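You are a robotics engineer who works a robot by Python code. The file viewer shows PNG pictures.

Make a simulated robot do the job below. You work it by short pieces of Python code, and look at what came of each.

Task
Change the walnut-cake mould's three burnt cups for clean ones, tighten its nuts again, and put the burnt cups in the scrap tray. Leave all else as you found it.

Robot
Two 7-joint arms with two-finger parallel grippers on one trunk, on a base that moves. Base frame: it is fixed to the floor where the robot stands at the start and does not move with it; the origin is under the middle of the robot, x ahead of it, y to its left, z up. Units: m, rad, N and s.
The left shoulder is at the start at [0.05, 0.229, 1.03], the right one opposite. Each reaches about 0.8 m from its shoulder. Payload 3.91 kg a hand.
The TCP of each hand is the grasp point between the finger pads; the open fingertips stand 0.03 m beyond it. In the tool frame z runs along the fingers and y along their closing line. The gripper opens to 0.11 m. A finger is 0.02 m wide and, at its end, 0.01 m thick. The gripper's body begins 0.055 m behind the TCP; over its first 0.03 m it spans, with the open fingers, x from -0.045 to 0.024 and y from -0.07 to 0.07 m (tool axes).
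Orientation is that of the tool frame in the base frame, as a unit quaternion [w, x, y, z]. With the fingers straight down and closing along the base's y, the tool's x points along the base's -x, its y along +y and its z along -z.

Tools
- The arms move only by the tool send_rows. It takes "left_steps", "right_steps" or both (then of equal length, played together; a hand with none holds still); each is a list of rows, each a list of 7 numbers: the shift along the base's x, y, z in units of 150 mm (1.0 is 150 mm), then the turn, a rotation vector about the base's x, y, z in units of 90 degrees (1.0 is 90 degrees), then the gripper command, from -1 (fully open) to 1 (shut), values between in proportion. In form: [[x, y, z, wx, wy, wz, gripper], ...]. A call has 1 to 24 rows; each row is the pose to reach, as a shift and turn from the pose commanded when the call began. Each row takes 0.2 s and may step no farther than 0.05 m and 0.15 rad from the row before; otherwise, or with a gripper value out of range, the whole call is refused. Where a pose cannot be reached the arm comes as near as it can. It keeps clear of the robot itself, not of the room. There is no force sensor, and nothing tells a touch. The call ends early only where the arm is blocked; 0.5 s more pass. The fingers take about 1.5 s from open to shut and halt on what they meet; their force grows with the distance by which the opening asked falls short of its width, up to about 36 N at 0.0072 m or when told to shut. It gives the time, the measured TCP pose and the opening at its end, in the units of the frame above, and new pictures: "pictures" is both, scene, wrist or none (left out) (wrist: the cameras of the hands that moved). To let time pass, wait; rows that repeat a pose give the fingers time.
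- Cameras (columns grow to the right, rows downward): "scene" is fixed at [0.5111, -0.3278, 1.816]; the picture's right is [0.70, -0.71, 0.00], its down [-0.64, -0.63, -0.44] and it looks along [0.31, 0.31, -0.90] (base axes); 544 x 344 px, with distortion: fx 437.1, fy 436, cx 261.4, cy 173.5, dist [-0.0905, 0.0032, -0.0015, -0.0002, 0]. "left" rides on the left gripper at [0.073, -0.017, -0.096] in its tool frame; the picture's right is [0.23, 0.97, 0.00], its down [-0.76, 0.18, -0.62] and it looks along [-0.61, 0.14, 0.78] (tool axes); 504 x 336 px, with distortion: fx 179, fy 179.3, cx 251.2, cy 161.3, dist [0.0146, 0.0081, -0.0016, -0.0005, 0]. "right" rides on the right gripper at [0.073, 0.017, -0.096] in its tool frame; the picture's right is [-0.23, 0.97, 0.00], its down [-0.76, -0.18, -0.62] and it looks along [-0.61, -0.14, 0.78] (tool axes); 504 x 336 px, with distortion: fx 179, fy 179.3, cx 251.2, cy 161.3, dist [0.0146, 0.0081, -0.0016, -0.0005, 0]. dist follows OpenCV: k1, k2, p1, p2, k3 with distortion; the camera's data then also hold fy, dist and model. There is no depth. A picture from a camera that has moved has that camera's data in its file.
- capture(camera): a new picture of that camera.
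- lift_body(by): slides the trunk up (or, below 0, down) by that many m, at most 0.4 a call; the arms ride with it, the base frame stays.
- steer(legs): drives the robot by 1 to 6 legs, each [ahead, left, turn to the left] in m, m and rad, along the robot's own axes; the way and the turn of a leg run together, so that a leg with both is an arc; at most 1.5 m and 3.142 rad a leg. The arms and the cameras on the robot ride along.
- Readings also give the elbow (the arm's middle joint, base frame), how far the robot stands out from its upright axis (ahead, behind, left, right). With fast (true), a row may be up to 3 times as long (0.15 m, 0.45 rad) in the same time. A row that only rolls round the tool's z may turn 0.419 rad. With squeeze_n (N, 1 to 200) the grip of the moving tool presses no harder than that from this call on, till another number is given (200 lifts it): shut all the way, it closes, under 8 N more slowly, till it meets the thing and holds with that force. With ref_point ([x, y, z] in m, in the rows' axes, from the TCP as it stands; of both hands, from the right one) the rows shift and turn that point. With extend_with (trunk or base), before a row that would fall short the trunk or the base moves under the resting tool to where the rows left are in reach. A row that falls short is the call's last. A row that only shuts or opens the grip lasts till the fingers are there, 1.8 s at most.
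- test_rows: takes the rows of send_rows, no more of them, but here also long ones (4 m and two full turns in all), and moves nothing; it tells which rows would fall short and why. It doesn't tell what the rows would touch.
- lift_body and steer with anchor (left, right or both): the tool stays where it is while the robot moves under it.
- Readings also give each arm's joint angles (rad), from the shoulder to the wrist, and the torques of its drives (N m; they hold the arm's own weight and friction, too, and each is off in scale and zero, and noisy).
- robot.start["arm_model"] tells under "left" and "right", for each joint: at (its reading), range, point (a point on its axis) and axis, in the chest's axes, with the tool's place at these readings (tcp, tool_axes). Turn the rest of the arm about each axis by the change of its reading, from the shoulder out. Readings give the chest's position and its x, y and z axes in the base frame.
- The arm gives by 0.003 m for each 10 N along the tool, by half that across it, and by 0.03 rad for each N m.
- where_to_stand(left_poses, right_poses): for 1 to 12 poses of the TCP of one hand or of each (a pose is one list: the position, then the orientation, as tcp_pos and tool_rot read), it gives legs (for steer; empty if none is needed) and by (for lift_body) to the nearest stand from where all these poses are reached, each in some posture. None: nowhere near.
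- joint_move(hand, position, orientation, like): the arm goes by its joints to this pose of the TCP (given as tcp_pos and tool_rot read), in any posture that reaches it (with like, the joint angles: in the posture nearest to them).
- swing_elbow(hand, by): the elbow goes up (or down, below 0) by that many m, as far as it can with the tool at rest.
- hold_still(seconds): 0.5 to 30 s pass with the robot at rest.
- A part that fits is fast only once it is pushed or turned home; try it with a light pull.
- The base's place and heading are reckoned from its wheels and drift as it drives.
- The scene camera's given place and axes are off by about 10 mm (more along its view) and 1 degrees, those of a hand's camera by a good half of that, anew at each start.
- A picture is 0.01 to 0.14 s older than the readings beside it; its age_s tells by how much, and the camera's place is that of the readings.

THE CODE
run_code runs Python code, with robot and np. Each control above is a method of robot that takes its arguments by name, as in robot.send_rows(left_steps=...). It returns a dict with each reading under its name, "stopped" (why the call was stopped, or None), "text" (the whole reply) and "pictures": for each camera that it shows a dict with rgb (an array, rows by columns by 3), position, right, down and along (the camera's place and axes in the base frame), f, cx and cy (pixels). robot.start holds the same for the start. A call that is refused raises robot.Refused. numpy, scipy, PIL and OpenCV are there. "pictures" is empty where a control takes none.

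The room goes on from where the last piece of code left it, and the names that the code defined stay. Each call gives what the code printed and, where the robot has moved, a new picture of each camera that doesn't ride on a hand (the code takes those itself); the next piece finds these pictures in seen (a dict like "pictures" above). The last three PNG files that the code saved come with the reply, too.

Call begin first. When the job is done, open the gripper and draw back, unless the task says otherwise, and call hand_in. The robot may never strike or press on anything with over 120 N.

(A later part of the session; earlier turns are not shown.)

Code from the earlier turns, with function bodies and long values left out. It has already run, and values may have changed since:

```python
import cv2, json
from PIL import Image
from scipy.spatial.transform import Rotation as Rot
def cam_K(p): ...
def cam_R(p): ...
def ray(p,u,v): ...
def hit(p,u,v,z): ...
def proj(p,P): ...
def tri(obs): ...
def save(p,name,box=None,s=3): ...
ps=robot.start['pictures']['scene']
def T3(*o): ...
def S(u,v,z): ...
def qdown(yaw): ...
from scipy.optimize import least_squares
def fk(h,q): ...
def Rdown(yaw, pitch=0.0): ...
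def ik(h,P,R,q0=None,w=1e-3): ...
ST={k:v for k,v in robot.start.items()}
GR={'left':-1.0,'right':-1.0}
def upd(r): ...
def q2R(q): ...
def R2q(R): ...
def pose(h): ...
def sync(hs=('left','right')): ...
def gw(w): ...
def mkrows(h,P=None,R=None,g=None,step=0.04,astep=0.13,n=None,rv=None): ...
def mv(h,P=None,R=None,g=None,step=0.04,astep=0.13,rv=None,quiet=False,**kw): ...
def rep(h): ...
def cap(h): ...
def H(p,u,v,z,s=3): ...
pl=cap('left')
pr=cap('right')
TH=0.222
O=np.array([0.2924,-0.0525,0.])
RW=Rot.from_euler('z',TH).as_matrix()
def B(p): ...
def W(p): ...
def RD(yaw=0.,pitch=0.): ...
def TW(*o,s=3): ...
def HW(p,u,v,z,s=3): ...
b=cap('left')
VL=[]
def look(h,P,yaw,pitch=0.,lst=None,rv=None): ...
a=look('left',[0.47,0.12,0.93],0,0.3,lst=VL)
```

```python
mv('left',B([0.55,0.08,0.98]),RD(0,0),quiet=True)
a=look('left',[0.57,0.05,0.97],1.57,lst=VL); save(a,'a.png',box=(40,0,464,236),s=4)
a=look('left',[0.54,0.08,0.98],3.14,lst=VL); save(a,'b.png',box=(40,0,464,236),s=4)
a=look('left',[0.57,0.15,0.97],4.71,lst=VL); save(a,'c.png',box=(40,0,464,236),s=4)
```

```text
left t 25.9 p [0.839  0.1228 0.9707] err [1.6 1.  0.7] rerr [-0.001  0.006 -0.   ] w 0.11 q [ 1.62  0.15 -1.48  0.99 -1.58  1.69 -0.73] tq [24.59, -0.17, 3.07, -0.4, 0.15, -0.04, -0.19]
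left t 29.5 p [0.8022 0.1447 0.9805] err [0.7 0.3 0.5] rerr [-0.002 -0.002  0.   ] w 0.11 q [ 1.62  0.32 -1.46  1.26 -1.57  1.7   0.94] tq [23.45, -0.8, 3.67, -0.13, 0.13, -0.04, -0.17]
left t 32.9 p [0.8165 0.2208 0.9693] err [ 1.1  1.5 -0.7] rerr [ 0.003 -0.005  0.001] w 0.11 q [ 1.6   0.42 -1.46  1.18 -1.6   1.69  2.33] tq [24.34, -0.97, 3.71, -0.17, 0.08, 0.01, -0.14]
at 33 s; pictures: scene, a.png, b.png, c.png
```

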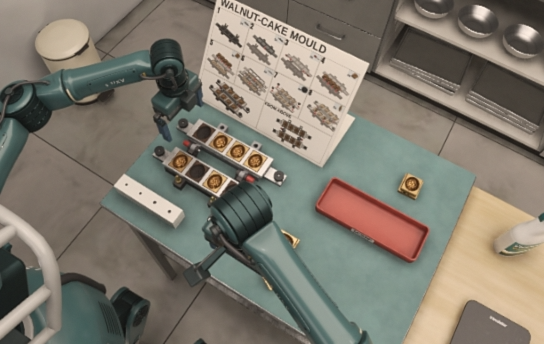

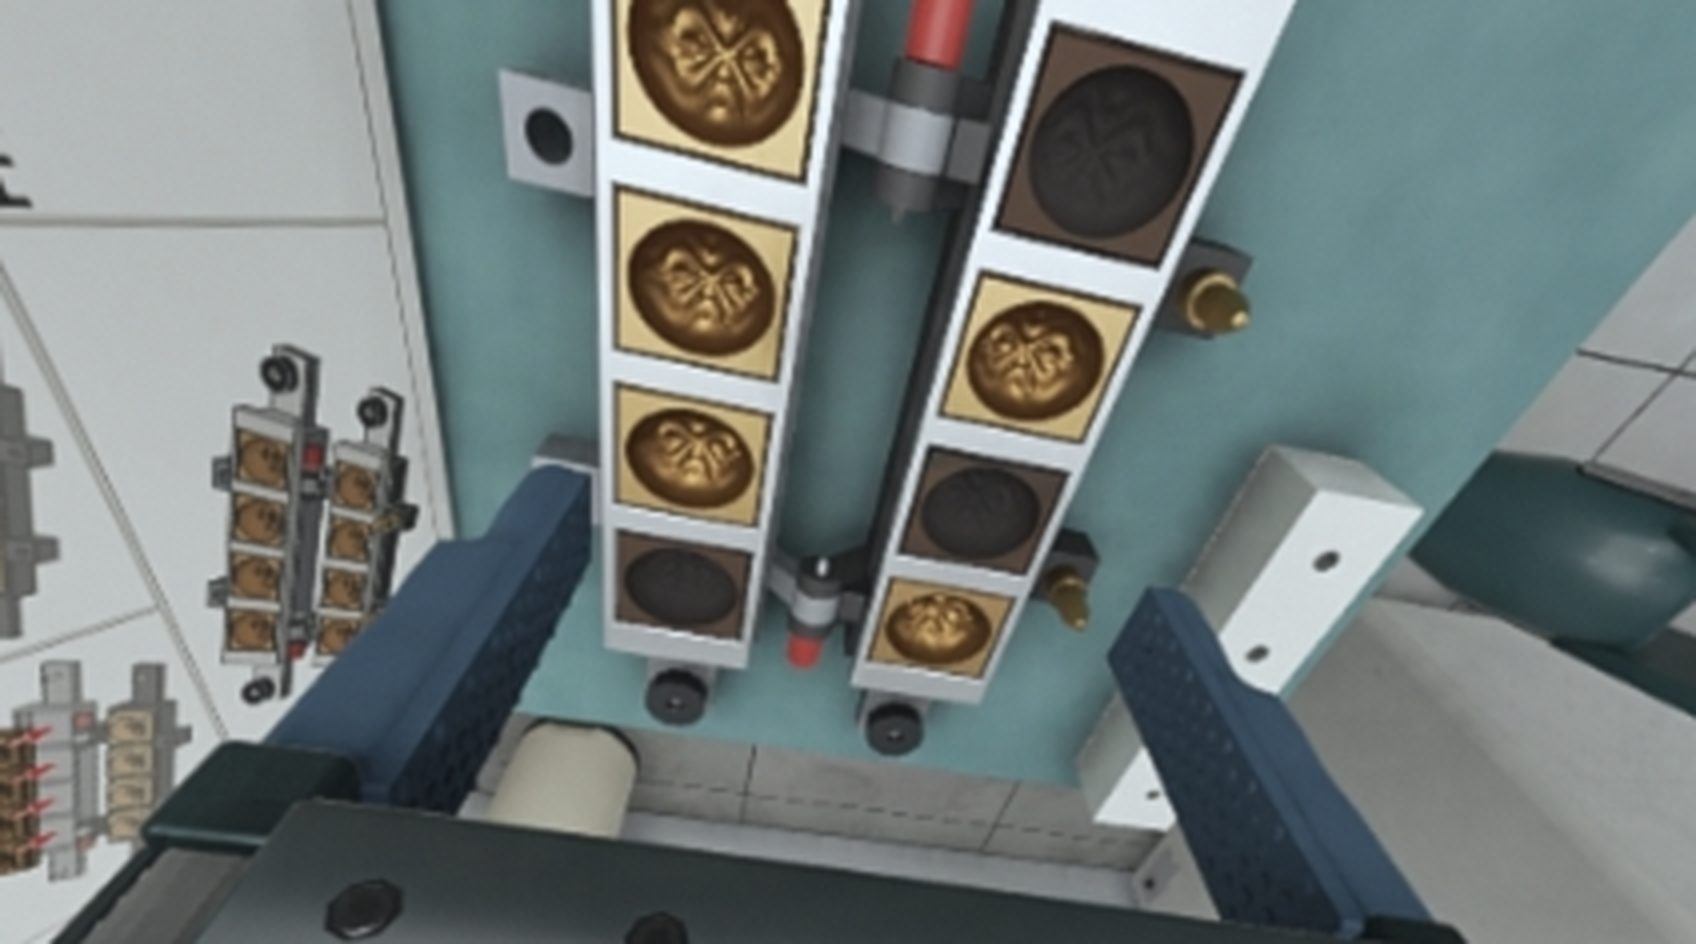

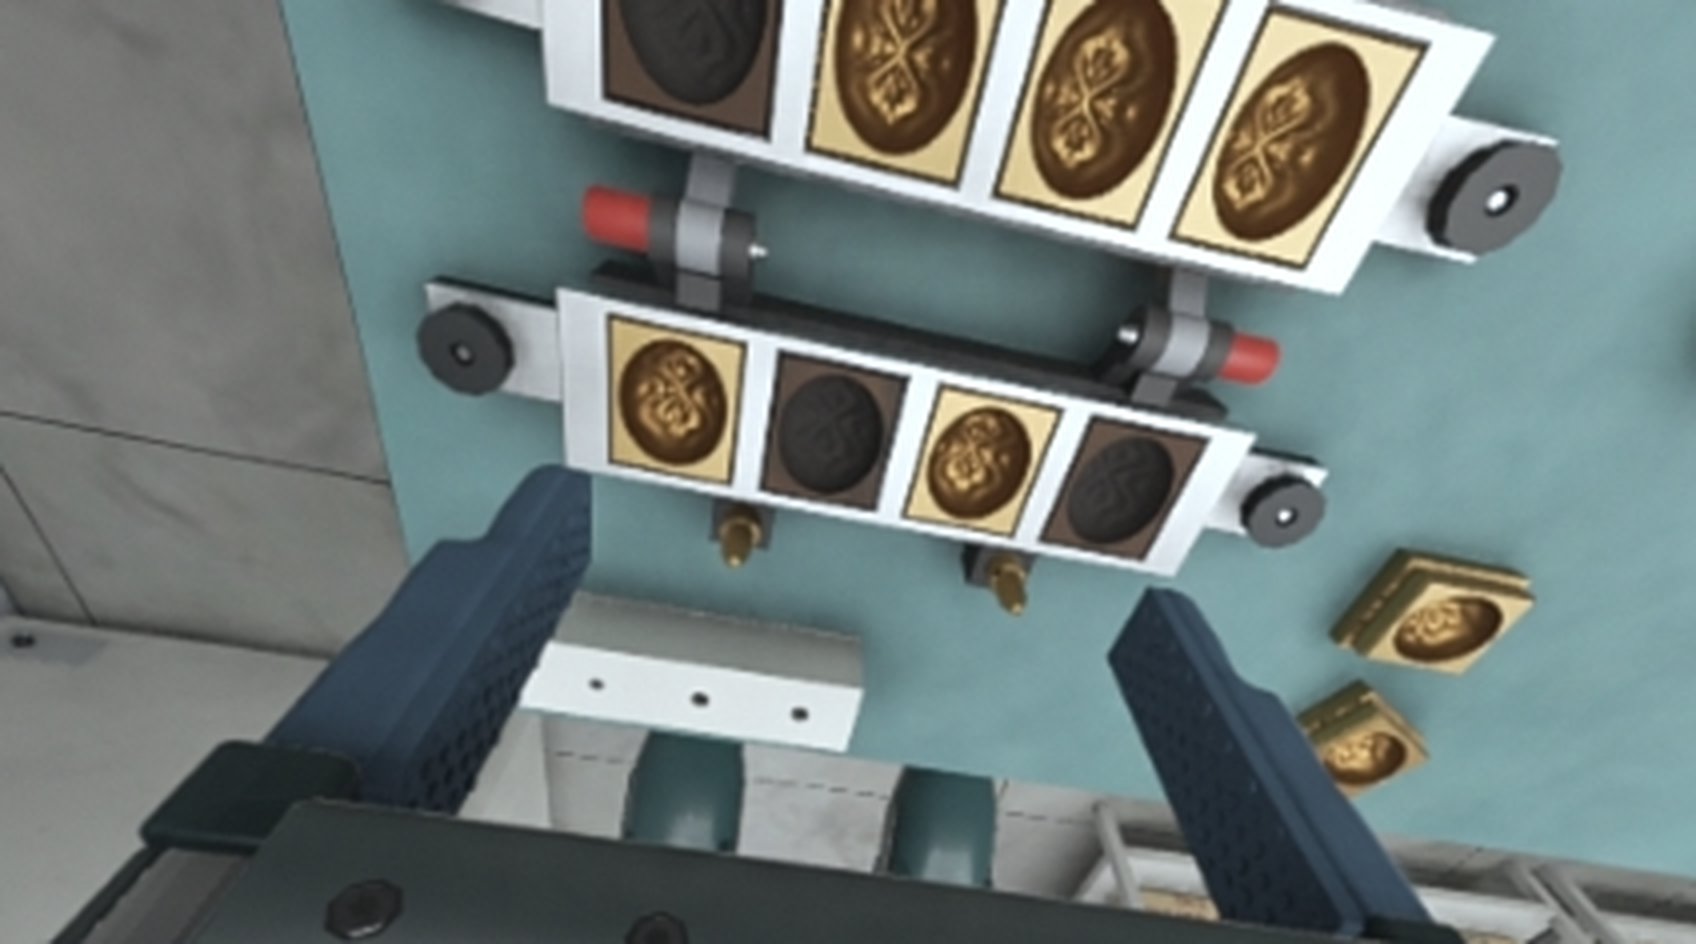

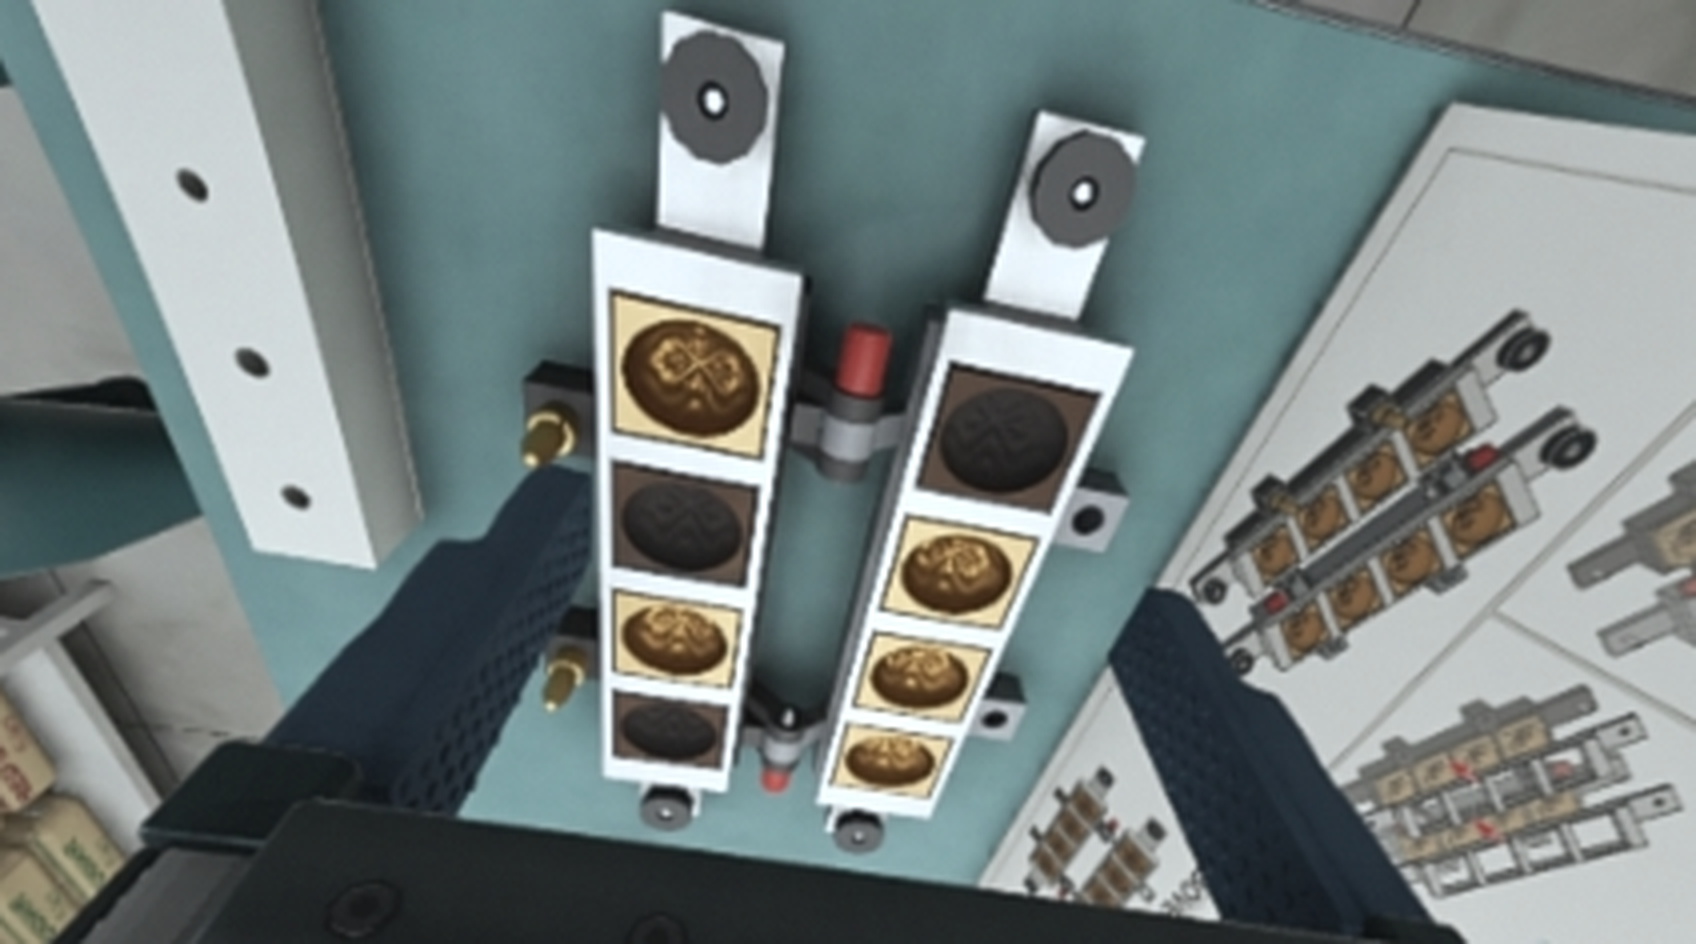

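```python
OBS=[
dict(nutNL=(1068,317),nutFL=(958,607),nutFR=(27,446),N_Ln=(991,169),N_Lf=(924,404),F_Ln=(887,536),F_Lf=(855,666),F_Rn=(93,390),F_Rf=(172,561),N1nr=(750,129),N1nl=(928,175),N1fl=(881,381),N1fr=(730,349),N2nr=(510,65),N2nl=(708,117),N2fl=(694,342),N2fr=(529,307),N3nl=(464,52),N3fl=(490,298),N3fr=(310,258),lugL=(689,654)),
dict(nutNR=(546,328),nutNL=(1468,514),N_Rn=(665,250),N_Rf=(659,459),N_Ln=(1457,421),N_Lf=(1333,582),F_Rn=(654,577),F_Rf=(649,697),N4nr=(721,280),N4nl=(880,315),N4fl=(846,482),N4fr=(706,455),N3nr=(916,322),N3nl=(1065,354),N3fl=(1007,512),N3fr=(876,487),N2nr=(1098,363),N2nl=(1237,391),N2fl=(1159,542),N2fr=(1037,518),N1nr=(1270,399),N1nl=(1402,425),N1fl=(1301,568),N1fr=(1188,546),lugR=(799,727),lugL=(1031,761)),
dict(nutNR=(72,303),nutNL=(1133,518),nutFR=(268,557),nutFL=(1011,680),N_Ln=(1075,443),N_Lf=(1001,576),N_Rn=(136,241),N_Rf=(260,441),N1nr=(870,416),N1nl=(1021,445),N1fl=(966,562),N1fr=(836,538),hole1=(1575,31)),
dict(nutFL=(676,703),nutNL=(894,734),N4fr=(1052,21),N4nr=(1246,72),N4nl=(1161,270),N4fl=(993,230),N3fr=(980,269),N3nr=(1143,307),N3nl=(1083,443),N3fl=(939,414),N2fr=(929,446),N2nr=(1071,473),N2nl=(1026,576),N2fl=(897,553),hole4=(1326,560),hole3=(1257,653),hole1=(1153,794),lugR=(548,135)),
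dict(nutNL=(463,353),nutNR=(1284,515),nutFR=(1499,200),N_Lf=(558,288),N_Rf=(1255,433),N_Rn=(1172,576),F_Ln=(548,102),F_Rn=(1339,294),F_Rf=(1494,36),N1fl=(608,315),N1fr=(747,343),N1nr=(732,484),N1nl=(609,462),N2fl=(777,350),N2fr=(909,376),N2nr=(877,511),N2nl=(760,489),N3fl=(938,383),N3fr=(1064,409),N3nr=(1015,537),N3nl=(902,516),N4fl=(1091,414),N4fr=(1211,438),N4nr=(1145,561),N4nl=(1039,541),hole2=(596,684),hole3=(700,699),hole4=(800,714)),
dict(nutNL=(713,101),nutFL=(1083,192),nutNR=(665,813),nutFR=(858,836),N_Ln=(593,229),N_Lf=(802,276),F_Ln=(948,308),F_Lf=(1133,350),N_Rn=(604,776),N_Rf=(724,792),F_Rn=(819,803),F_Rf=(929,816),N1nl=(611,289),N1fl=(782,326),N1fr=(764,460),N1nr=(611,428),N2nl=(611,459),N2fl=(760,489),N2fr=(746,587),N2nr=(612,563),hole2=(192,185),hole3=(252,362),hole4=(295,497),lugL=(1088,520),lugR=(994,719))]
def px(uv,s=4,o=(40,0)): return (uv[0])/s-.5+o[0],(uv[1])/s-.5+o[1]
CAL={'left':np.zeros(6),'right':np.zeros(6)}
def corr(p,c=None,d=None):
    c=CAL[p['hand']] if c is None else c
    R=cam_R(p); U,_,Vt=np.linalg.svd(R); R=U@Vt
    Rn=R@Rot.from_rotvec(c[3:6]).as_matrix(); pos=np.array(p['position'])+R@c[:3]
    if d is not None: Rn=Rot.from_rotvec(d[3:]).as_matrix()@Rn; pos=pos+d[:3]
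    q=dict(p); q['position']=pos; q['right'],q['down'],q['along']=Rn.T; return q
names=sorted({k for o in OBS for k in o})
X0=np.array([tri([(VL[i],*px(o[n])) for i,o in enumerate(OBS) if n in o])[0] for n in names])
def resid(x,pv=True):
    c=x[:6]; D=x[6:6+36].reshape(6,6); X=x[42:].reshape(-1,3); out=[]
    for i,o in enumerate(OBS):
        q=corr(VL[i],c,D[i]); ks=list(o)
        out.append(((proj(q,X[[names.index(k) for k in ks]])-np.array([px(o[k]) for k in ks]))/0.3).ravel())
    out.append((D/np.array([.0004]*3+[.0015]*3)).ravel()); out.append(c/np.array([.006]*3+[.012]*3))
    return np.concatenate(out)
s=least_squares(resid,np.r_[np.zeros(42),X0.ravel()],loss='soft_l1',x_scale=0.001)
print('cal',s.x[:6].round(4)); print((s.x[6:42].reshape(6,6)*1000).round(1)); print('rms px',np.sqrt(np.mean(s.fun[:-42]**2))*0.3)
cov=np.linalg.inv(s.jac.T@s.jac); print('sd',np.sqrt(np.diag(cov))[:6].round(4),np.sqrt(np.diag(cov))[42:45].round(4))
CAL['left']=s.x[:6].copy(); PT={n:W(x) for n,x in zip(names,s.x[42:].reshape(-1,3))}
for n in names: print(n,PT[n].round(4))
```

```text
cal [-0.0042 -0.0053 -0.0023 -0.0086 -0.0091  0.0062]
[[-0.6  0.   0.4  0.1  0.4 -1.3]
 [-0.  -0.1  0.2 -0.6 -0.2 -0.2]
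 [ 0.   0.  -0.3  0.   0.8  0.8]
 [ 0.1  0.2 -0.6  0.  -0.6 -1. ]
 [-0.   0.2  0.   0.4  0.6  0.2]
 [ 0.4 -0.3  0.1 -0.5 -2.   1.5]]
rms px 0.21304274227024955
sd [0.0006 0.0016 0.0021 0.0017 0.0032 0.0035] [0.0012 0.0007 0.0028]
F_Lf [0.6498 0.1805 0.8353]
F_Ln [0.5917 0.1794 0.834 ]
F_Rf [ 0.6542 -0.0542  0.8345]
F_Rn [ 0.5962 -0.0549  0.8342]
N1fl [0.5429 0.164  0.8347]
N1fr [0.5435 0.1204 0.8348]
N1nl [0.4925 0.1631 0.8339]
N1nr [0.4932 0.1195 0.8342]
N2fl [0.5438 0.1104 0.8353]
N2fr [0.5446 0.0669 0.8347]
N2nl [0.4931 0.1093 0.8338]
N2nr [0.494  0.0655 0.8343]
N3fl [0.5446 0.0564 0.8346]
N3fr [0.5454 0.0125 0.8344]
N3nl [0.4941 0.0554 0.8335]
N3nr [0.4948 0.0115 0.8347]
N4fl [0.5455 0.0026 0.8343]
N4fr [ 0.5464 -0.0415  0.834 ]
N4nl [0.495  0.0013 0.8352]
N4nr [ 0.4959 -0.0425  0.835 ]
N_Lf [0.5466 0.1787 0.8343]
N_Ln [0.488  0.1776 0.8341]
N_Rf [ 0.5503 -0.0557  0.835 ]
N_Rn [ 0.4919 -0.0566  0.8345]
hole1 [0.3889 0.2108 0.8417]
hole2 [0.3906 0.1656 0.8423]
hole3 [0.3905 0.1206 0.8412]
hole4 [0.3911 0.0756 0.8412]
lugL [0.6677 0.117  0.8232]
lugR [0.6693 0.0094 0.8233]
nutFL [0.6206 0.2144 0.8261]
nutFR [ 0.6257 -0.0895  0.8255]
nutNL [0.5168 0.2125 0.8263]
nutNR [ 0.5214 -0.0907  0.8264]
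at 33 s; pictures: none, as the robot has not moved
```

```python
def overlay(p,pts,name,box=(40,0,464,236),s=4,lines=(),raw=False):
    q=p if raw else corr(p)
    im=np.array(Image.fromarray(p['rgb']).crop(box).resize((int((box[2]-box[0])*s),int((box[3]-box[1])*s)),Image.LANCZOS))
    f=lambda P:((proj(q,P)-np.array(box[:2])+.5)*s)
    if len(pts):
        for u,v in f(np.array(pts)): cv2.circle(im,(int(u),int(v)),3,(255,0,0),-1)
    for L in lines: cv2.polylines(im,[f(np.array(L)).round().astype(np.int32)],False,(255,0,255),1,cv2.LINE_AA)
    Image.fromarray(im).save(name)
def fingerpts(p,w=None):
    P,R=p['tcp']; w=p['width'] if w is None else w
    return [P+R@np.array([x,sy*w/2,z]) for x in(-.01,.01) for sy in(-1,1) for z in(0.03,0,-0.03)]
overlay(VL[1],fingerpts(VL[1]),'a.png',box=(100,80,400,240),s=6)
print(ST['text'])
```

```text
clock: 32.9
left_tcp_pos: [0.8165, 0.2208, 0.9693]
left_tool_rot: [0.001, 0.625, 0.781, 0.003]
left_width: 0.11
left_joint angles: [1.602, 0.422, -1.459, 1.183, -1.597, 1.693, 2.325]
left_joint torques: [24.34, -0.97, 3.71, -0.17, 0.08, 0.01, -0.14]
left_elbow: [0.5472, 0.3549, 1.118]
right_tcp_pos: [0.657, -0.1729, 1.1286]
right_tool_rot: [-0.002, -0.111, 0.994, 0.003]
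right_width: 0.1098
right_joint angles: [2.107, 0.92, -1.45, 2.058, -1.002, 1.874, -1.888]
right_joint torques: [8.42, -3.36, 4.26, -3.02, 0.16, 0.29, -0.13]
right_elbow: [0.6148, -0.4553, 1.2166]
trunk travel left (down, up): [-0.331, 0.172]
robot x, y, heading: [0.2929, -0.0525, 0.221]
stands out: [0.641, 0.295, 0.404, 0.525]
chest position: [0.2912, -0.0521, 1.1118]
chest axes: [[0.9747, 0.2235, 0.0], [-0.2235, 0.9747, 0.0], [0.0, 0.0, 1.0]]
at 33 s; pictures: a.png
```

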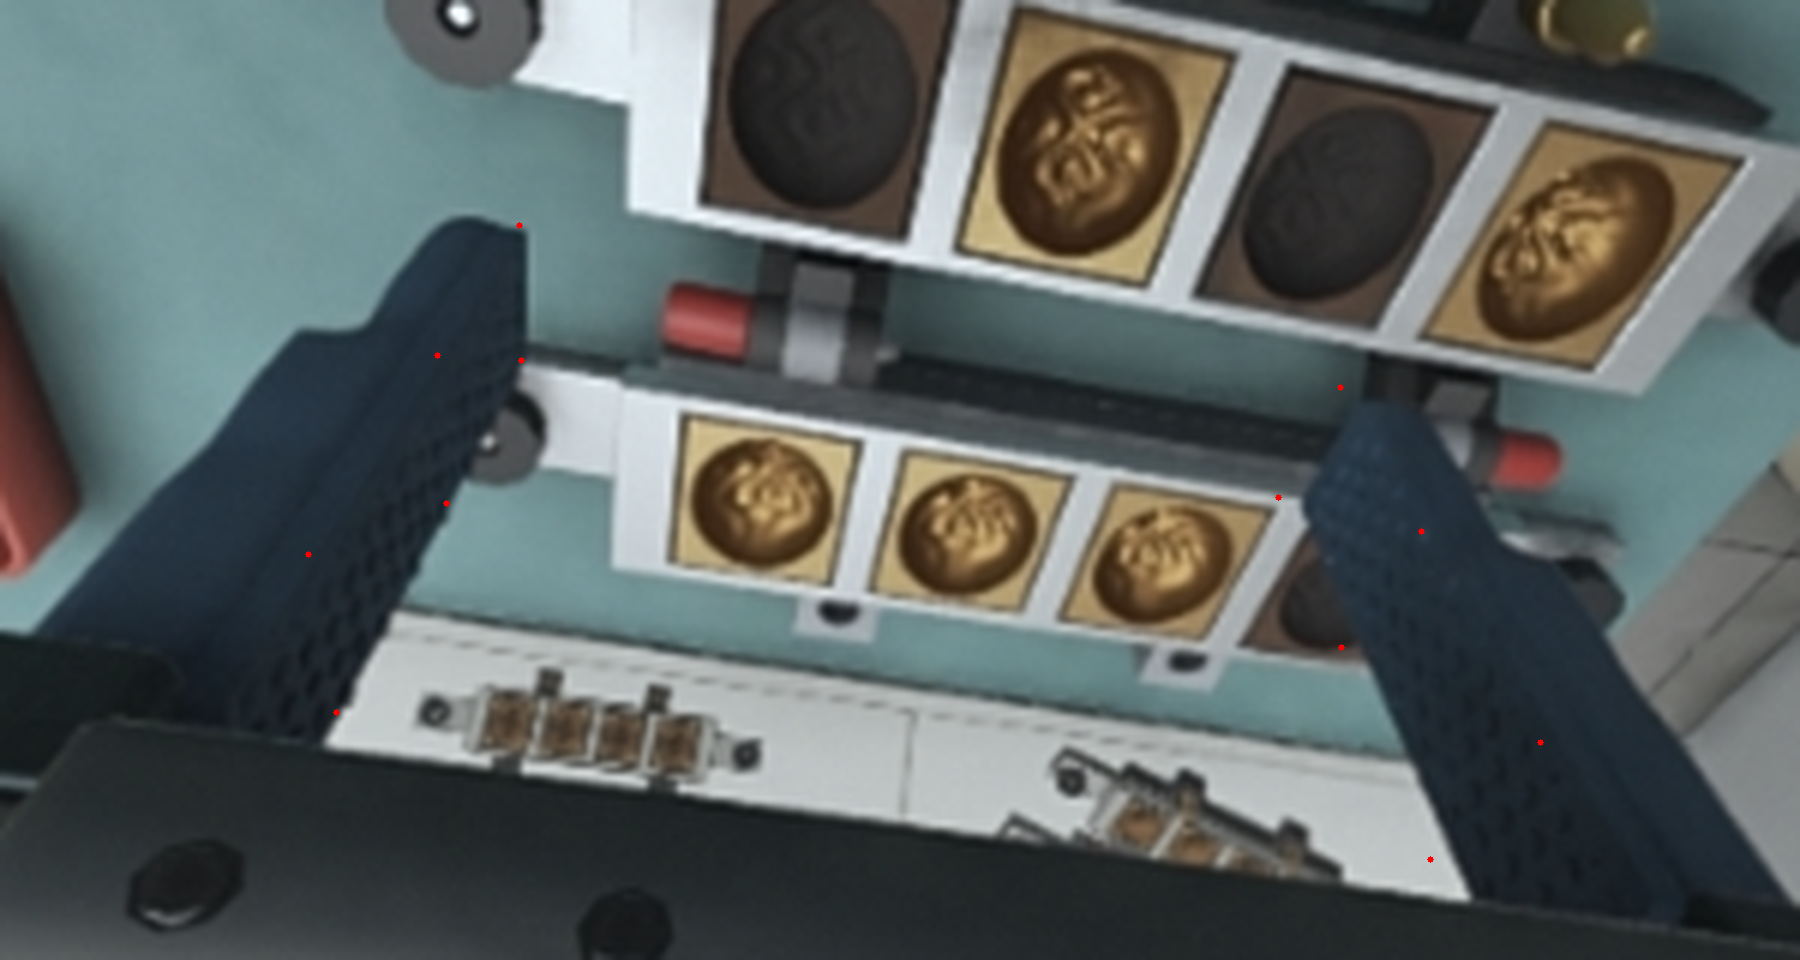

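```python
def test(h,P=None,R=None,rv=None):
    t=robot.test_rows(**{h+'_steps':mkrows(h,P,R,rv=rv,n=12)})['text']; print(t); return t
test('left',B([0.565,0.23,0.96]),RD(4.71,0.9))
mv('left',B([0.565,0.23,0.96]),RD(4.71,0.9))
a=look('left',[0.565,0.225,0.905],4.71,0.9,lst=VL); save(a,'a.png',box=(40,0,464,236),s=4)
save(a,'b.png',box=(120,0,370,110),s=7)
```

```text
every row is in reach
left t 34.9 p [0.7922 0.2959 0.9612] err [-0.7 -0.4  1.2] rerr [-0.004 -0.001 -0.   ] w 0.11 q [ 1.24  0.78 -1.06  1.12 -1.03  1.46  1.83] tq [22.27, 0.43, 3.62, 1.1, 0.86, -0.21, -0.11]
left t 36.3 p [0.7925 0.2912 0.9056] err [-1.5 -0.2  0.6] rerr [-0.004 -0.001 -0.   ] w 0.11 q [ 1.14  0.76 -1.08  1.1  -1.04  1.39  1.75] tq [21.86, 1.48, 3.59, 0.95, 0.94, -0.17, -0.09]
at 36 s; pictures: scene, a.png, b.png
```

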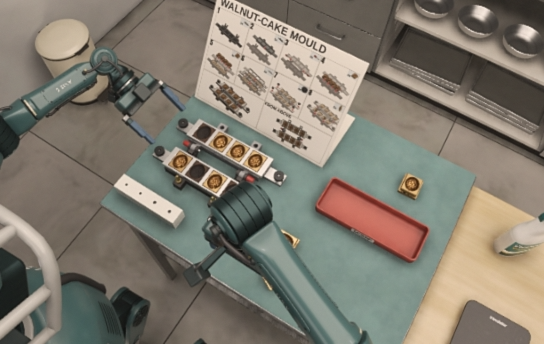

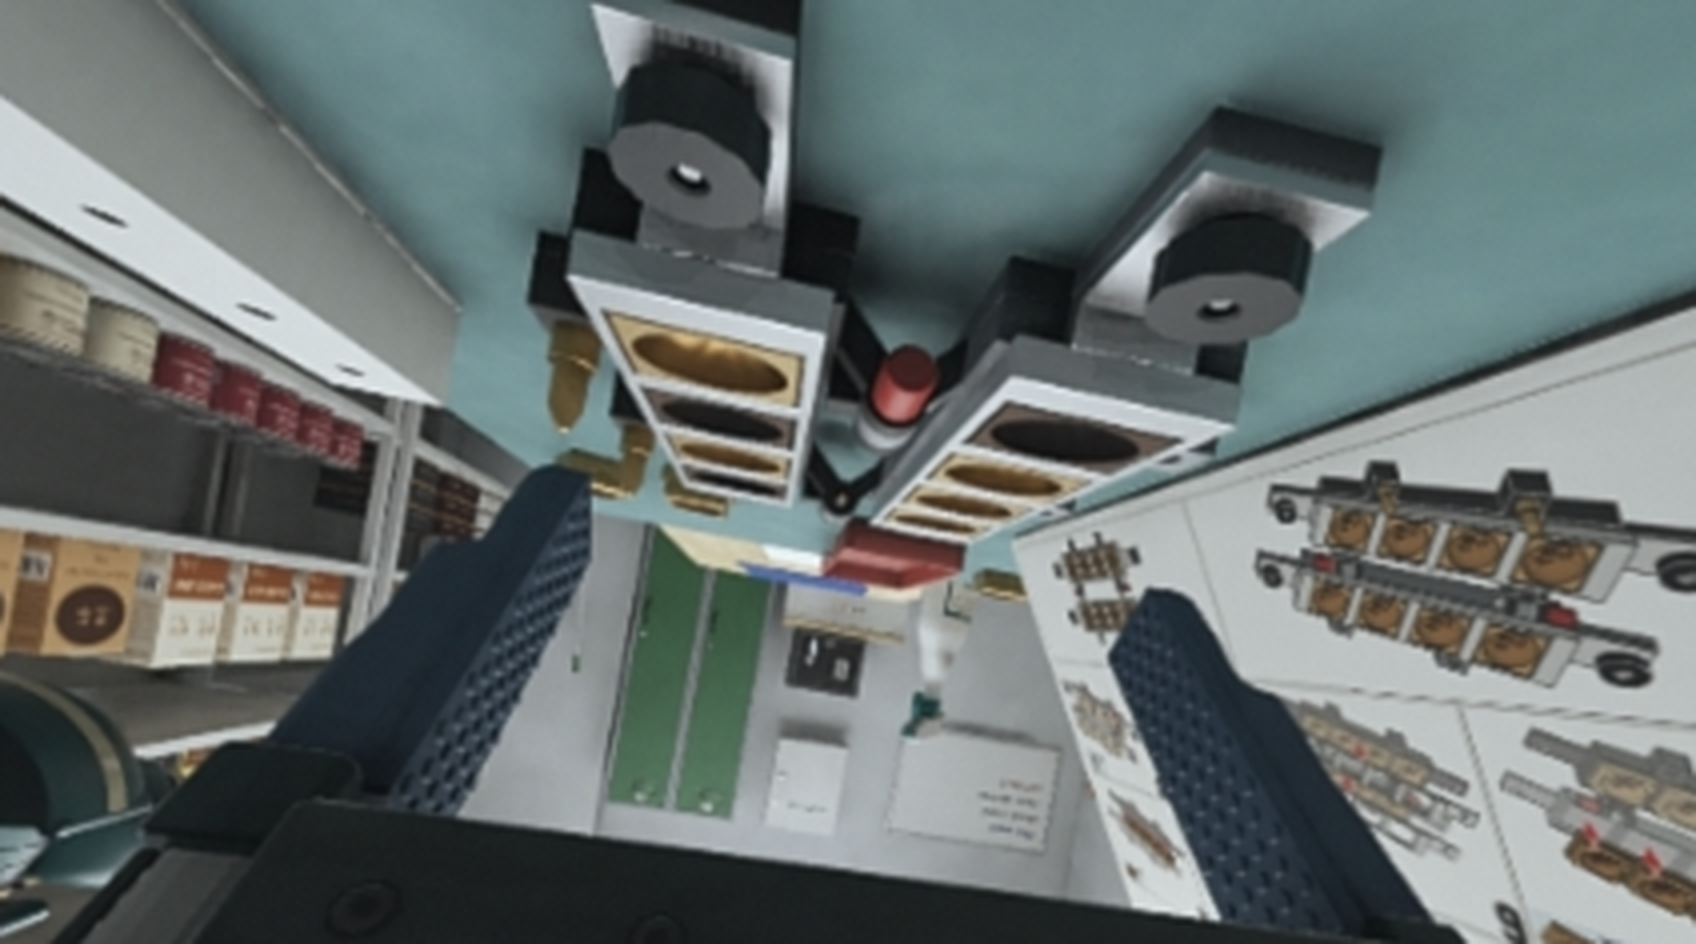

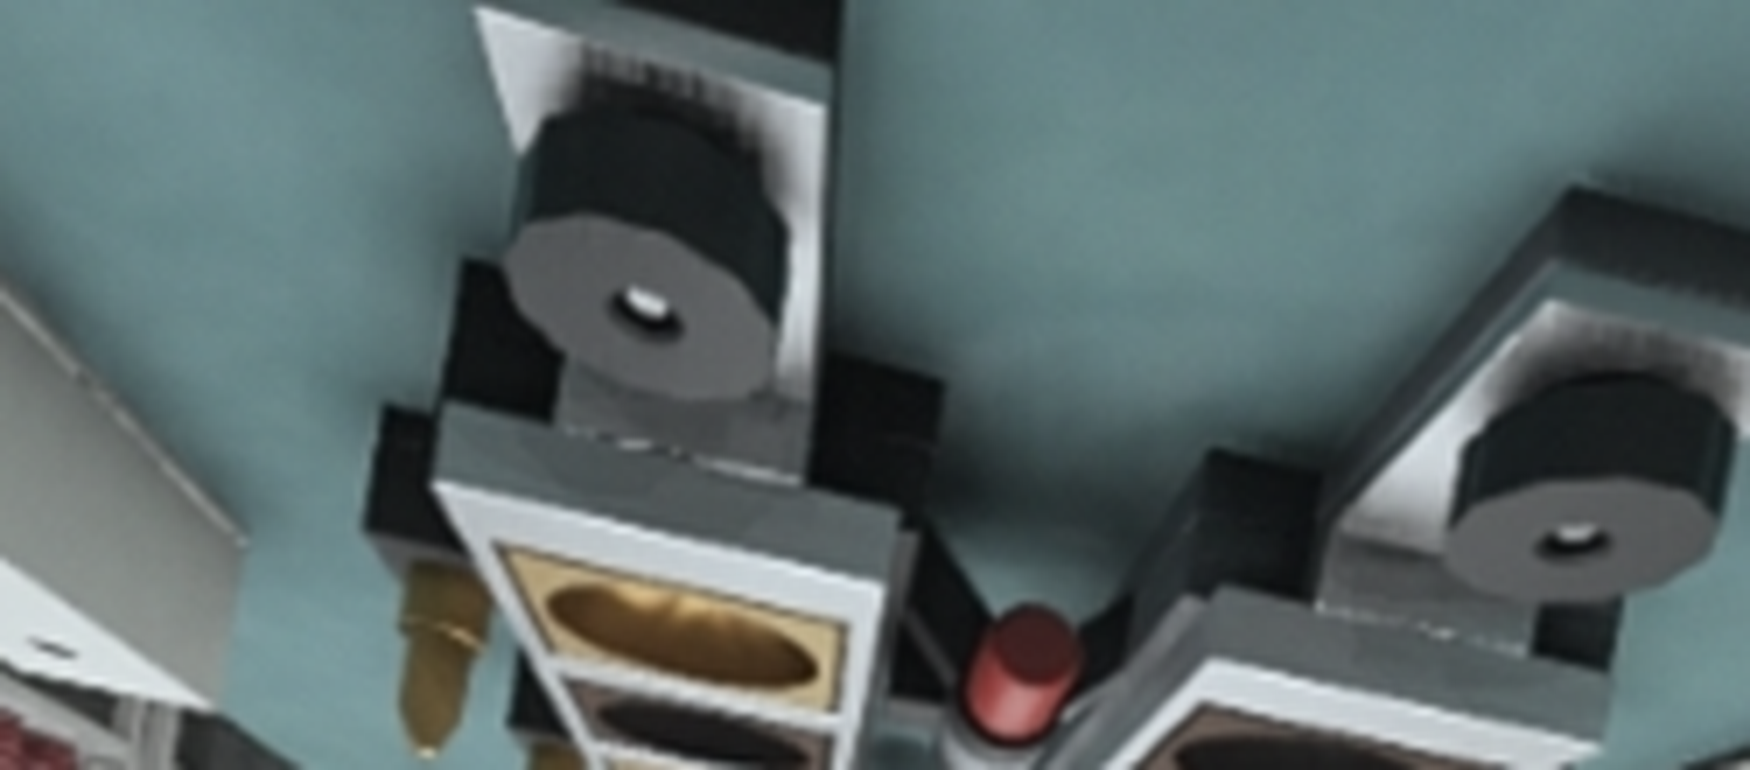

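```python
mv('left',B([0.565,0.27,0.905]),RD(4.71,1.15))
a=look('left',[0.565,0.262,0.872],4.71,1.15,lst=VL); save(a,'a.png',box=(40,0,464,236),s=4)
save(a,'b.png',box=(130,20,380,130),s=7)
```

```text
left t 37.1 p [0.7836 0.3359 0.907 ] err [-0.5  0.6  2. ] rerr [-0.    -0.006  0.002] w 0.11 q [ 1.08  0.74 -0.97  0.84 -0.85  1.54  1.52] tq [20.95, 2.3, 2.51, 1.54, 1.0, -0.06, -0.02]
left t 38.3 p [0.7843 0.3296 0.874 ] err [-1.5  2.1  2. ] rerr [ 0.003 -0.005 -0.   ] w 0.11 q [ 1.04  0.7  -0.98  0.8  -0.86  1.52  1.45] tq [21.84, 2.88, 2.79, 1.56, 1.05, 0.06, -0.12]
at 38 s; pictures: scene, a.png, b.png
```

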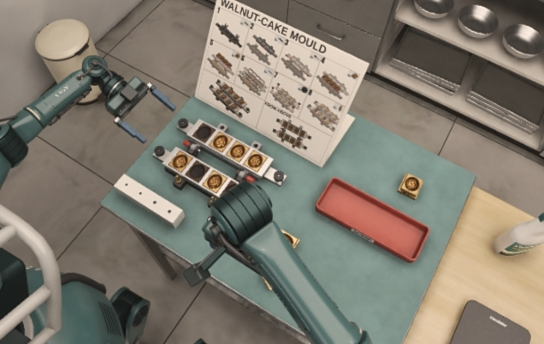

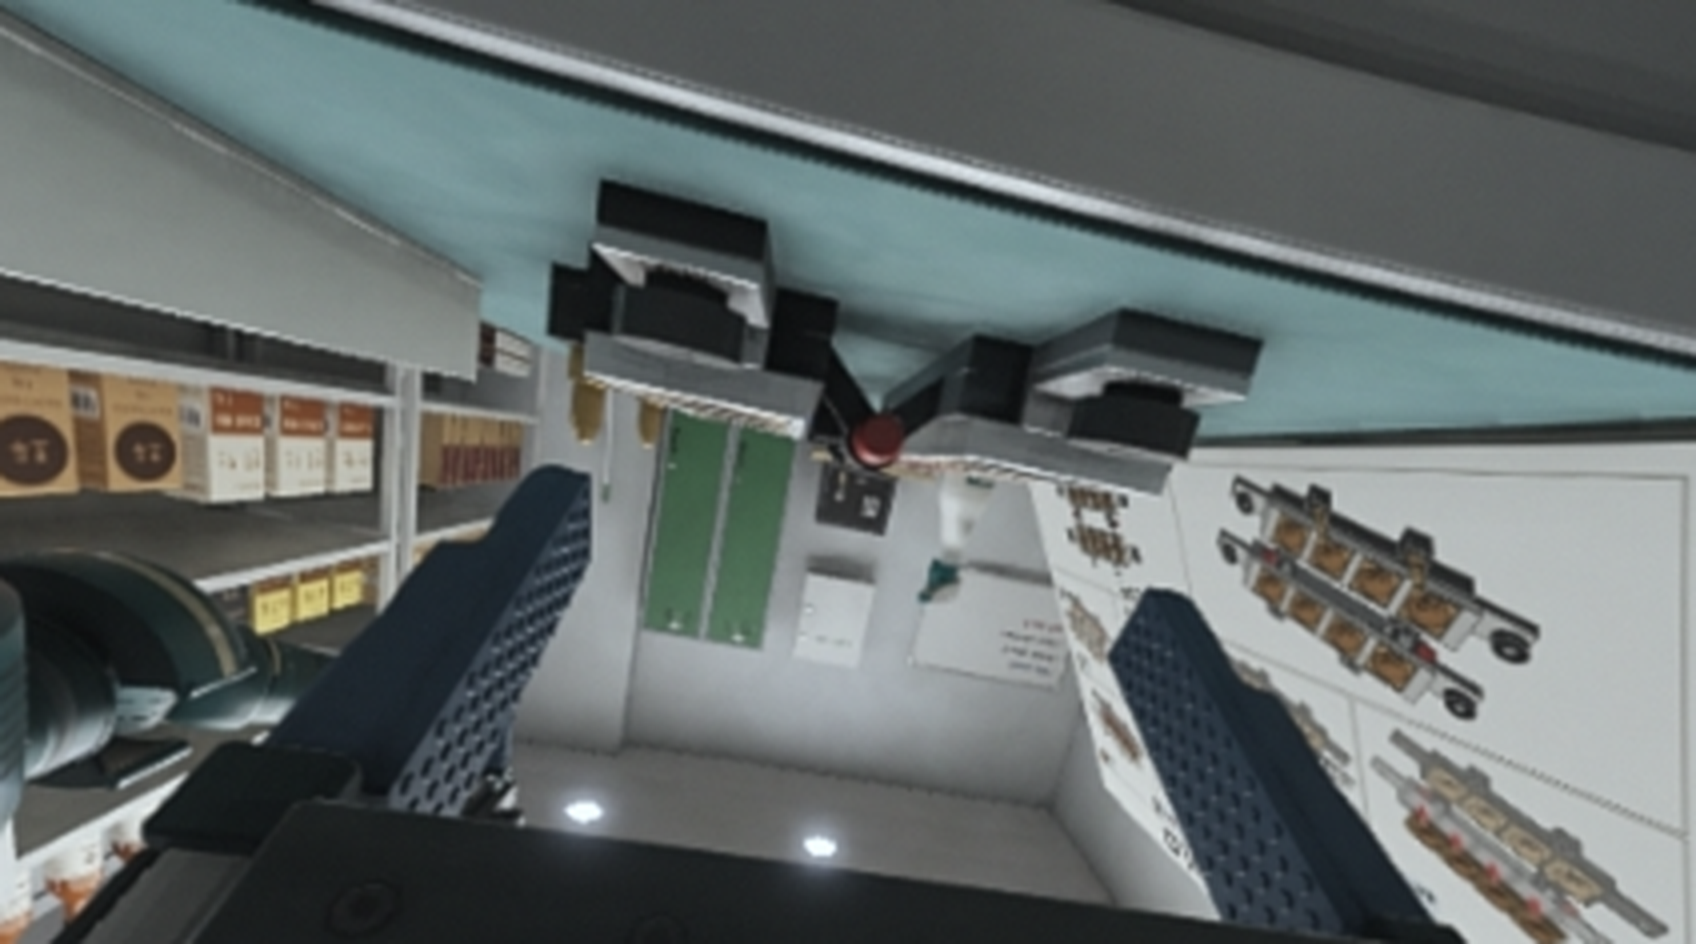

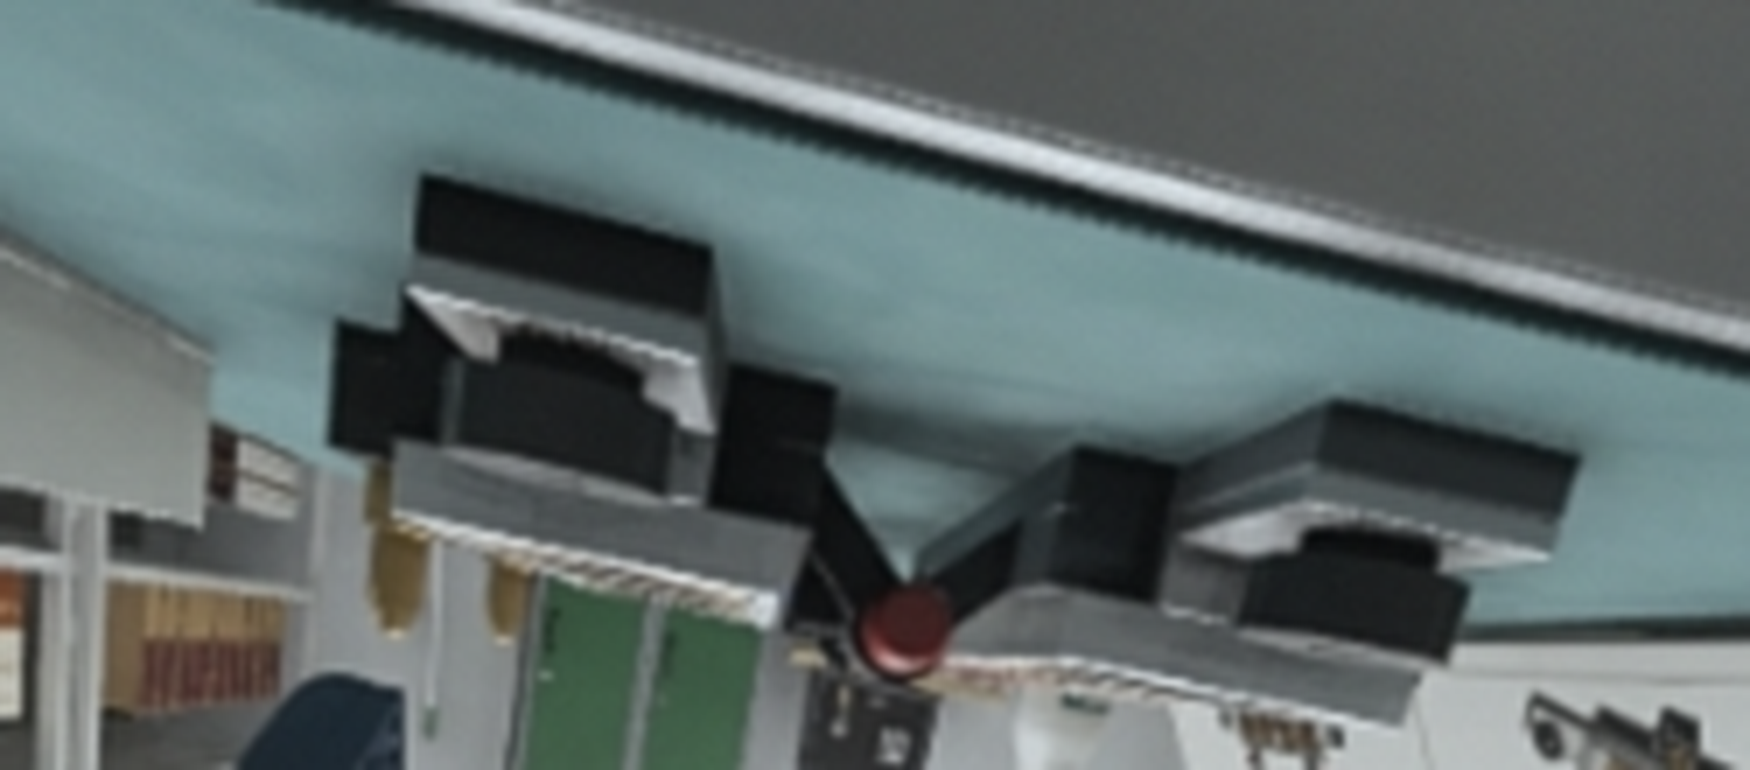

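```python
OBS[5].update(tNn=(664,12),tNf=(784,43),tFn=(1040,111),tFf=(1145,138)); OBS[0].update(tNn=(1127,258),tFn=(1003,562))
OBS+= [dict(nutNL=(690,174),nutFL=(1222,304),N_Ln=(568,275),N_Lf=(824,333),F_Ln=(1012,377),F_Lf=(1231,426),hole2=(103,215),hole3=(256,312),hole4=(349,371),tNn=(592,4),tNf=(791,57),tFn=(1205,171),tFf=(1369,210),N1nl=(603,309),N1fl=(806,356)),
 dict(tNn=(593,243),tNf=(760,285),tFn=(1108,366),tFf=(1244,399),N_Ln=(583,370),N_Lf=(803,421),F_Ln=(970,454),F_Lf=(1160,492))]
def BA(V,OBS,fixed=None):
    names=sorted({k for o in OBS for k in o}); n=len(V)
    X0=np.array([tri([(V[i],*px(o[k])) for i,o in enumerate(OBS) if k in o])[0] for k in names])
    def resid(x):
        c=x[:6]; D=x[6:6+6*n].reshape(n,6); X=x[6+6*n:].reshape(-1,3); out=[]
        for i,o in enumerate(OBS):
            q=corr(V[i],c,D[i]); ks=list(o)
            out.append(((proj(q,X[[names.index(k) for k in ks]])-np.array([px(o[k]) for k in ks]))/0.3).ravel())
        out.append((D/np.array([.0004]*3+[.0015]*3)).ravel()); out.append(c/np.array([.006]*3+[.012]*3))
        return np.concatenate(out)
    s=least_squares(resid,np.r_[np.zeros(6+6*n),X0.ravel()],loss='soft_l1',x_scale=0.001)
    print('cal',s.x[:6].round(4)); print((s.x[6:6+6*n].reshape(n,6)*1000).round(1)); print('rms px',np.sqrt(np.mean(s.fun[:-6-6*n]**2))*0.3)
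    cov=np.linalg.inv(s.jac.T@s.jac); print('sd',np.sqrt(np.diag(cov))[:6].round(4),np.sqrt(np.diag(cov))[-3:].round(4))
    return s.x[:6].copy(),s.x[6:6+6*n].reshape(n,6),{k:W(x) for k,x in zip(names,s.x[6+6*n:].reshape(-1,3))}
CAL['left'],DL,PT=BA(VL,OBS)
for n in PT:
    if n[0] in 'ntlh' or '_' in n: print(n,PT[n].round(4))
overlay(VL[1],fingerpts(VL[1]),'a.png',box=(100,80,400,240),s=6)
q=corr(VL[7],None,DL[7])
def HY(q,u,v,y,s=7,o=(130,20)):
    d=RW.T@ray(q,*px((u,v),s,o));p=W(q['position']);return (p+d*(y-p[1])/d[1]).round(4)
yt=PT['tNn'][1]; yn=PT['nutNL'][1]
print('base tab bottom',HY(q,424,174,yt),HY(q,712,246,yt),'top',HY(q,415,248,yt),'frame tab top',HY(q,406,287,yt))
print('nut L',HY(q,463,360,yn),HY(q,455,445,yn),'R',HY(q,673,415,yn),HY(q,665,495,yn),'collar',HY(q,500,345,yn),HY(q,645,380,yn))
print('nutF',HY(q,1248,562,yn),HY(q,1470,588,yn),HY(q,1445,663,yn))
yf=PT['N_Ln'][1]
print('frame',HY(q,398,441,yf),HY(q,390,510,yf),HY(q,810,531,yf))
```

```text
cal [-0.0044 -0.0063 -0.0006 -0.0084 -0.0068  0.0026]
[[-1.1 -0.1  0.2 -0.6  1.  -0.9]
 [ 0.1 -0.1  0.2 -0.7 -0.3  0. ]
 [-0.3 -0.2 -0.5 -0.3  2.3  0.3]
 [ 0.1  0.2 -0.6  0.1 -0.3 -1.1]
 [-0.1  0.2 -0.   0.5  0.9  0.2]
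 [ 0.  -0.3 -0.  -0.6 -0.8  1.6]
 [ 0.5  0.3  0.2  0.4 -0.8 -0. ]
 [ 0.3 -0.   0.3 -1.3  0.   1.2]]
rms px 0.23142708847800603
sd [0.0005 0.0007 0.0012 0.0015 0.0022 0.002 ] [0.0006 0.0006 0.0006]
F_Lf [0.6491 0.1805 0.8325]
F_Ln [0.5912 0.1794 0.8324]
F_Rf [ 0.6544 -0.0534  0.8327]
F_Rn [ 0.5965 -0.0545  0.8325]
N_Lf [0.5457 0.1786 0.8326]
N_Ln [0.4874 0.1772 0.8324]
N_Rf [ 0.5508 -0.0554  0.8333]
N_Rn [ 0.4925 -0.0564  0.8329]
hole1 [0.3886 0.2099 0.8403]
hole2 [0.3895 0.1646 0.8396]
hole3 [0.3905 0.1199 0.8398]
hole4 [0.3912 0.075  0.8397]
lugL [0.6671 0.1176 0.8214]
lugR [0.6693 0.0101 0.8214]
nutFL [0.6197 0.2146 0.8244]
nutFR [ 0.6262 -0.0888  0.8238]
nutNL [0.516  0.2123 0.8245]
nutNR [ 0.522  -0.0905  0.8248]
tFf [0.6345 0.2297 0.8119]
tFn [0.6038 0.2288 0.8117]
tNf [0.5315 0.2275 0.8116]
tNn [0.5001 0.2263 0.8116]
base tab bottom [0.5005 0.2263 0.8007] [0.5311 0.2263 0.8004] top [0.5003 0.2263 0.8078] frame tab top [0.4997 0.2263 0.8117]
nut L [0.5032 0.2123 0.8153] [0.5034 0.2123 0.8248] R [0.5286 0.2123 0.8158] [0.529  0.2123 0.8251] collar [0.5073 0.2123 0.8127] [0.5246 0.2123 0.8127]
nutF [0.6048 0.2123 0.8174] [0.6357 0.2123 0.8145] [0.6356 0.2123 0.8244]
frame [0.4875 0.1772 0.8228] [0.4873 0.1772 0.8324] [0.5489 0.1772 0.8223]
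at 38 s; pictures: a.png
```

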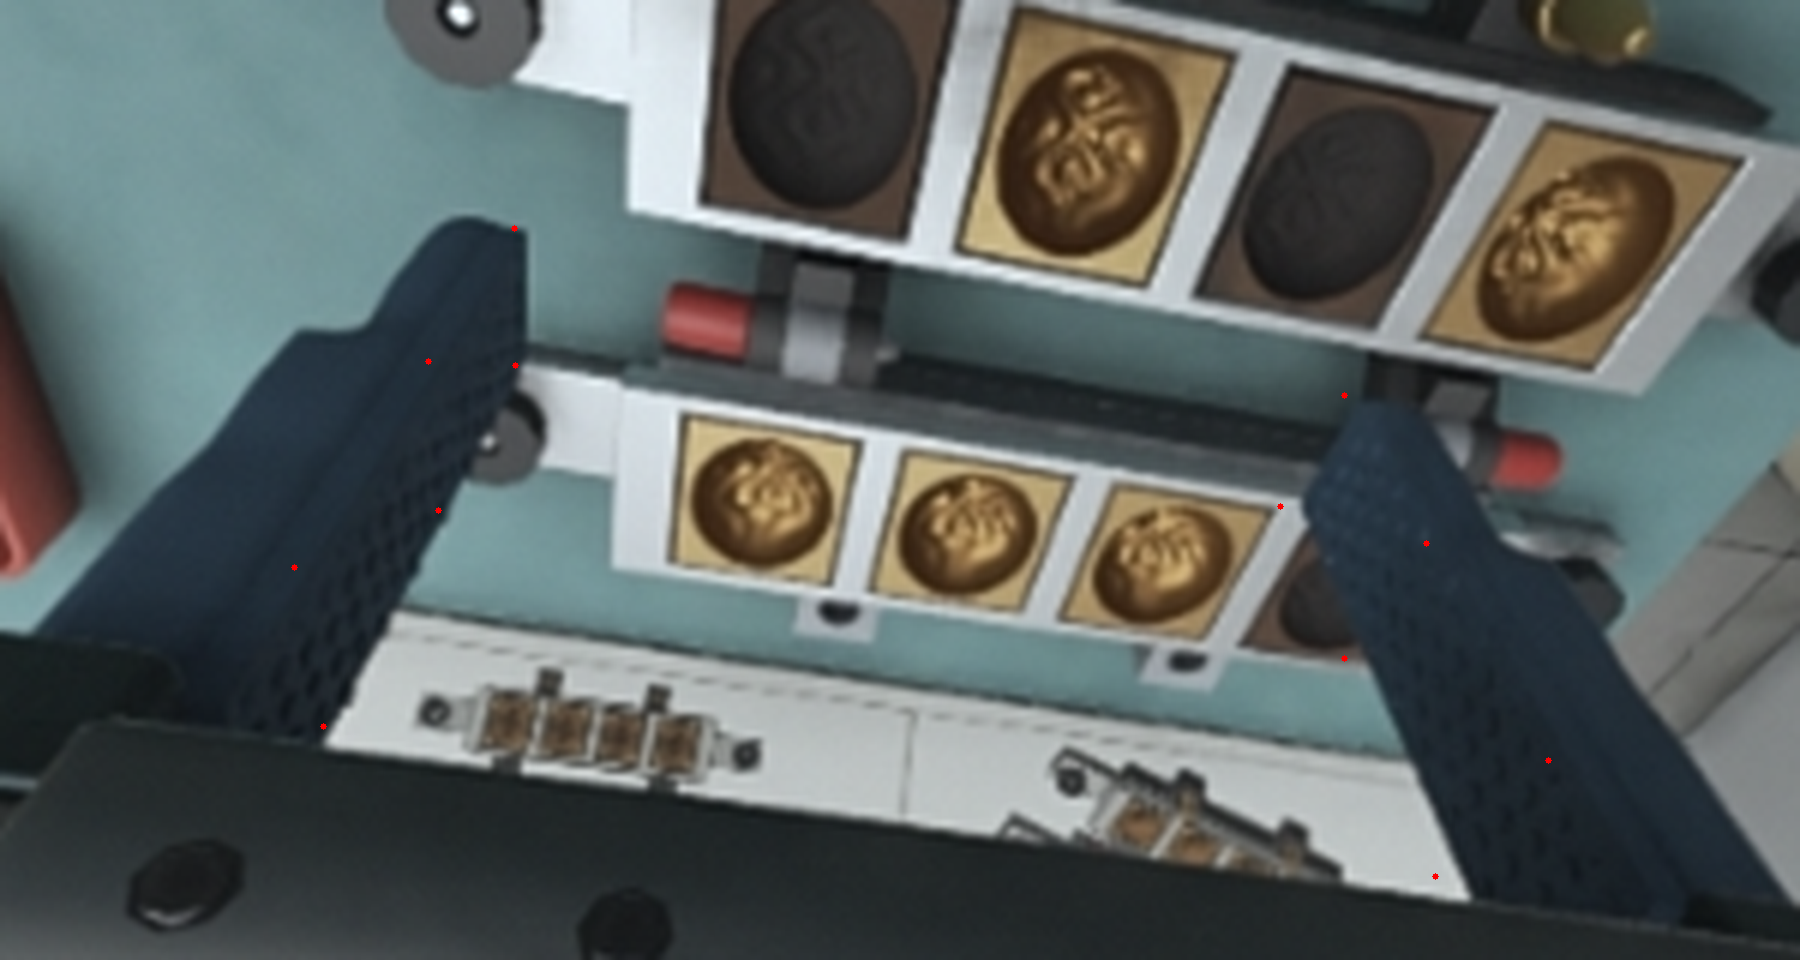

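```python
mv('left',B([0.565,0.262,0.97]),RD(4.71,0.9),quiet=True)
mv('left',B([0.53,0.2,0.98]),RD(4.71,0),quiet=True)
mv('left',B([0.45,0.1,0.98]),rv=[0,0,-4.71+1.57],astep=0.3)
def grip(h,w=None,g=None,**kw):
    g=gw(w) if g is None else g
    r=upd(robot.send_rows(**{h+'_steps':[[0,0,0,0,0,0,g]]},**kw)); GR[h]=g
    if r['stopped']: print('STOPPED',r['stopped'])
    return r
FV=[]
for w,n in((0.06,'a'),(0.028,'b'),(0.0,'c')):
    grip('left',w); rep('left'); a=cap('left'); FV.append(a); overlay(a,fingerpts(a),n+'.png',box=(170,90,340,230),s=8)
```

```text
Traceback (most recent call last):
  File "code18", line 4, in <module>
    mv('left',B([0.45,0.1,0.98]),rv=[0,0,-4.71+1.57],astep=0.3)
    ~~^^^^^^^^^^^^^^^^^^^^^^^^^^^^^^^^^^^^^^^^^^^^^^^^^^^^^^^^^
  File "code6", line 32, in mv
    r=upd(robot.send_rows(**{h+'_steps':rows},**kw))
          ~~~~~~~~~~~~~~~^^^^^^^^^^^^^^^^^^^^^^^^^^
Refused: row 1 steps farther than a row can; nothing moved
at 41 s; pictures: scene
```

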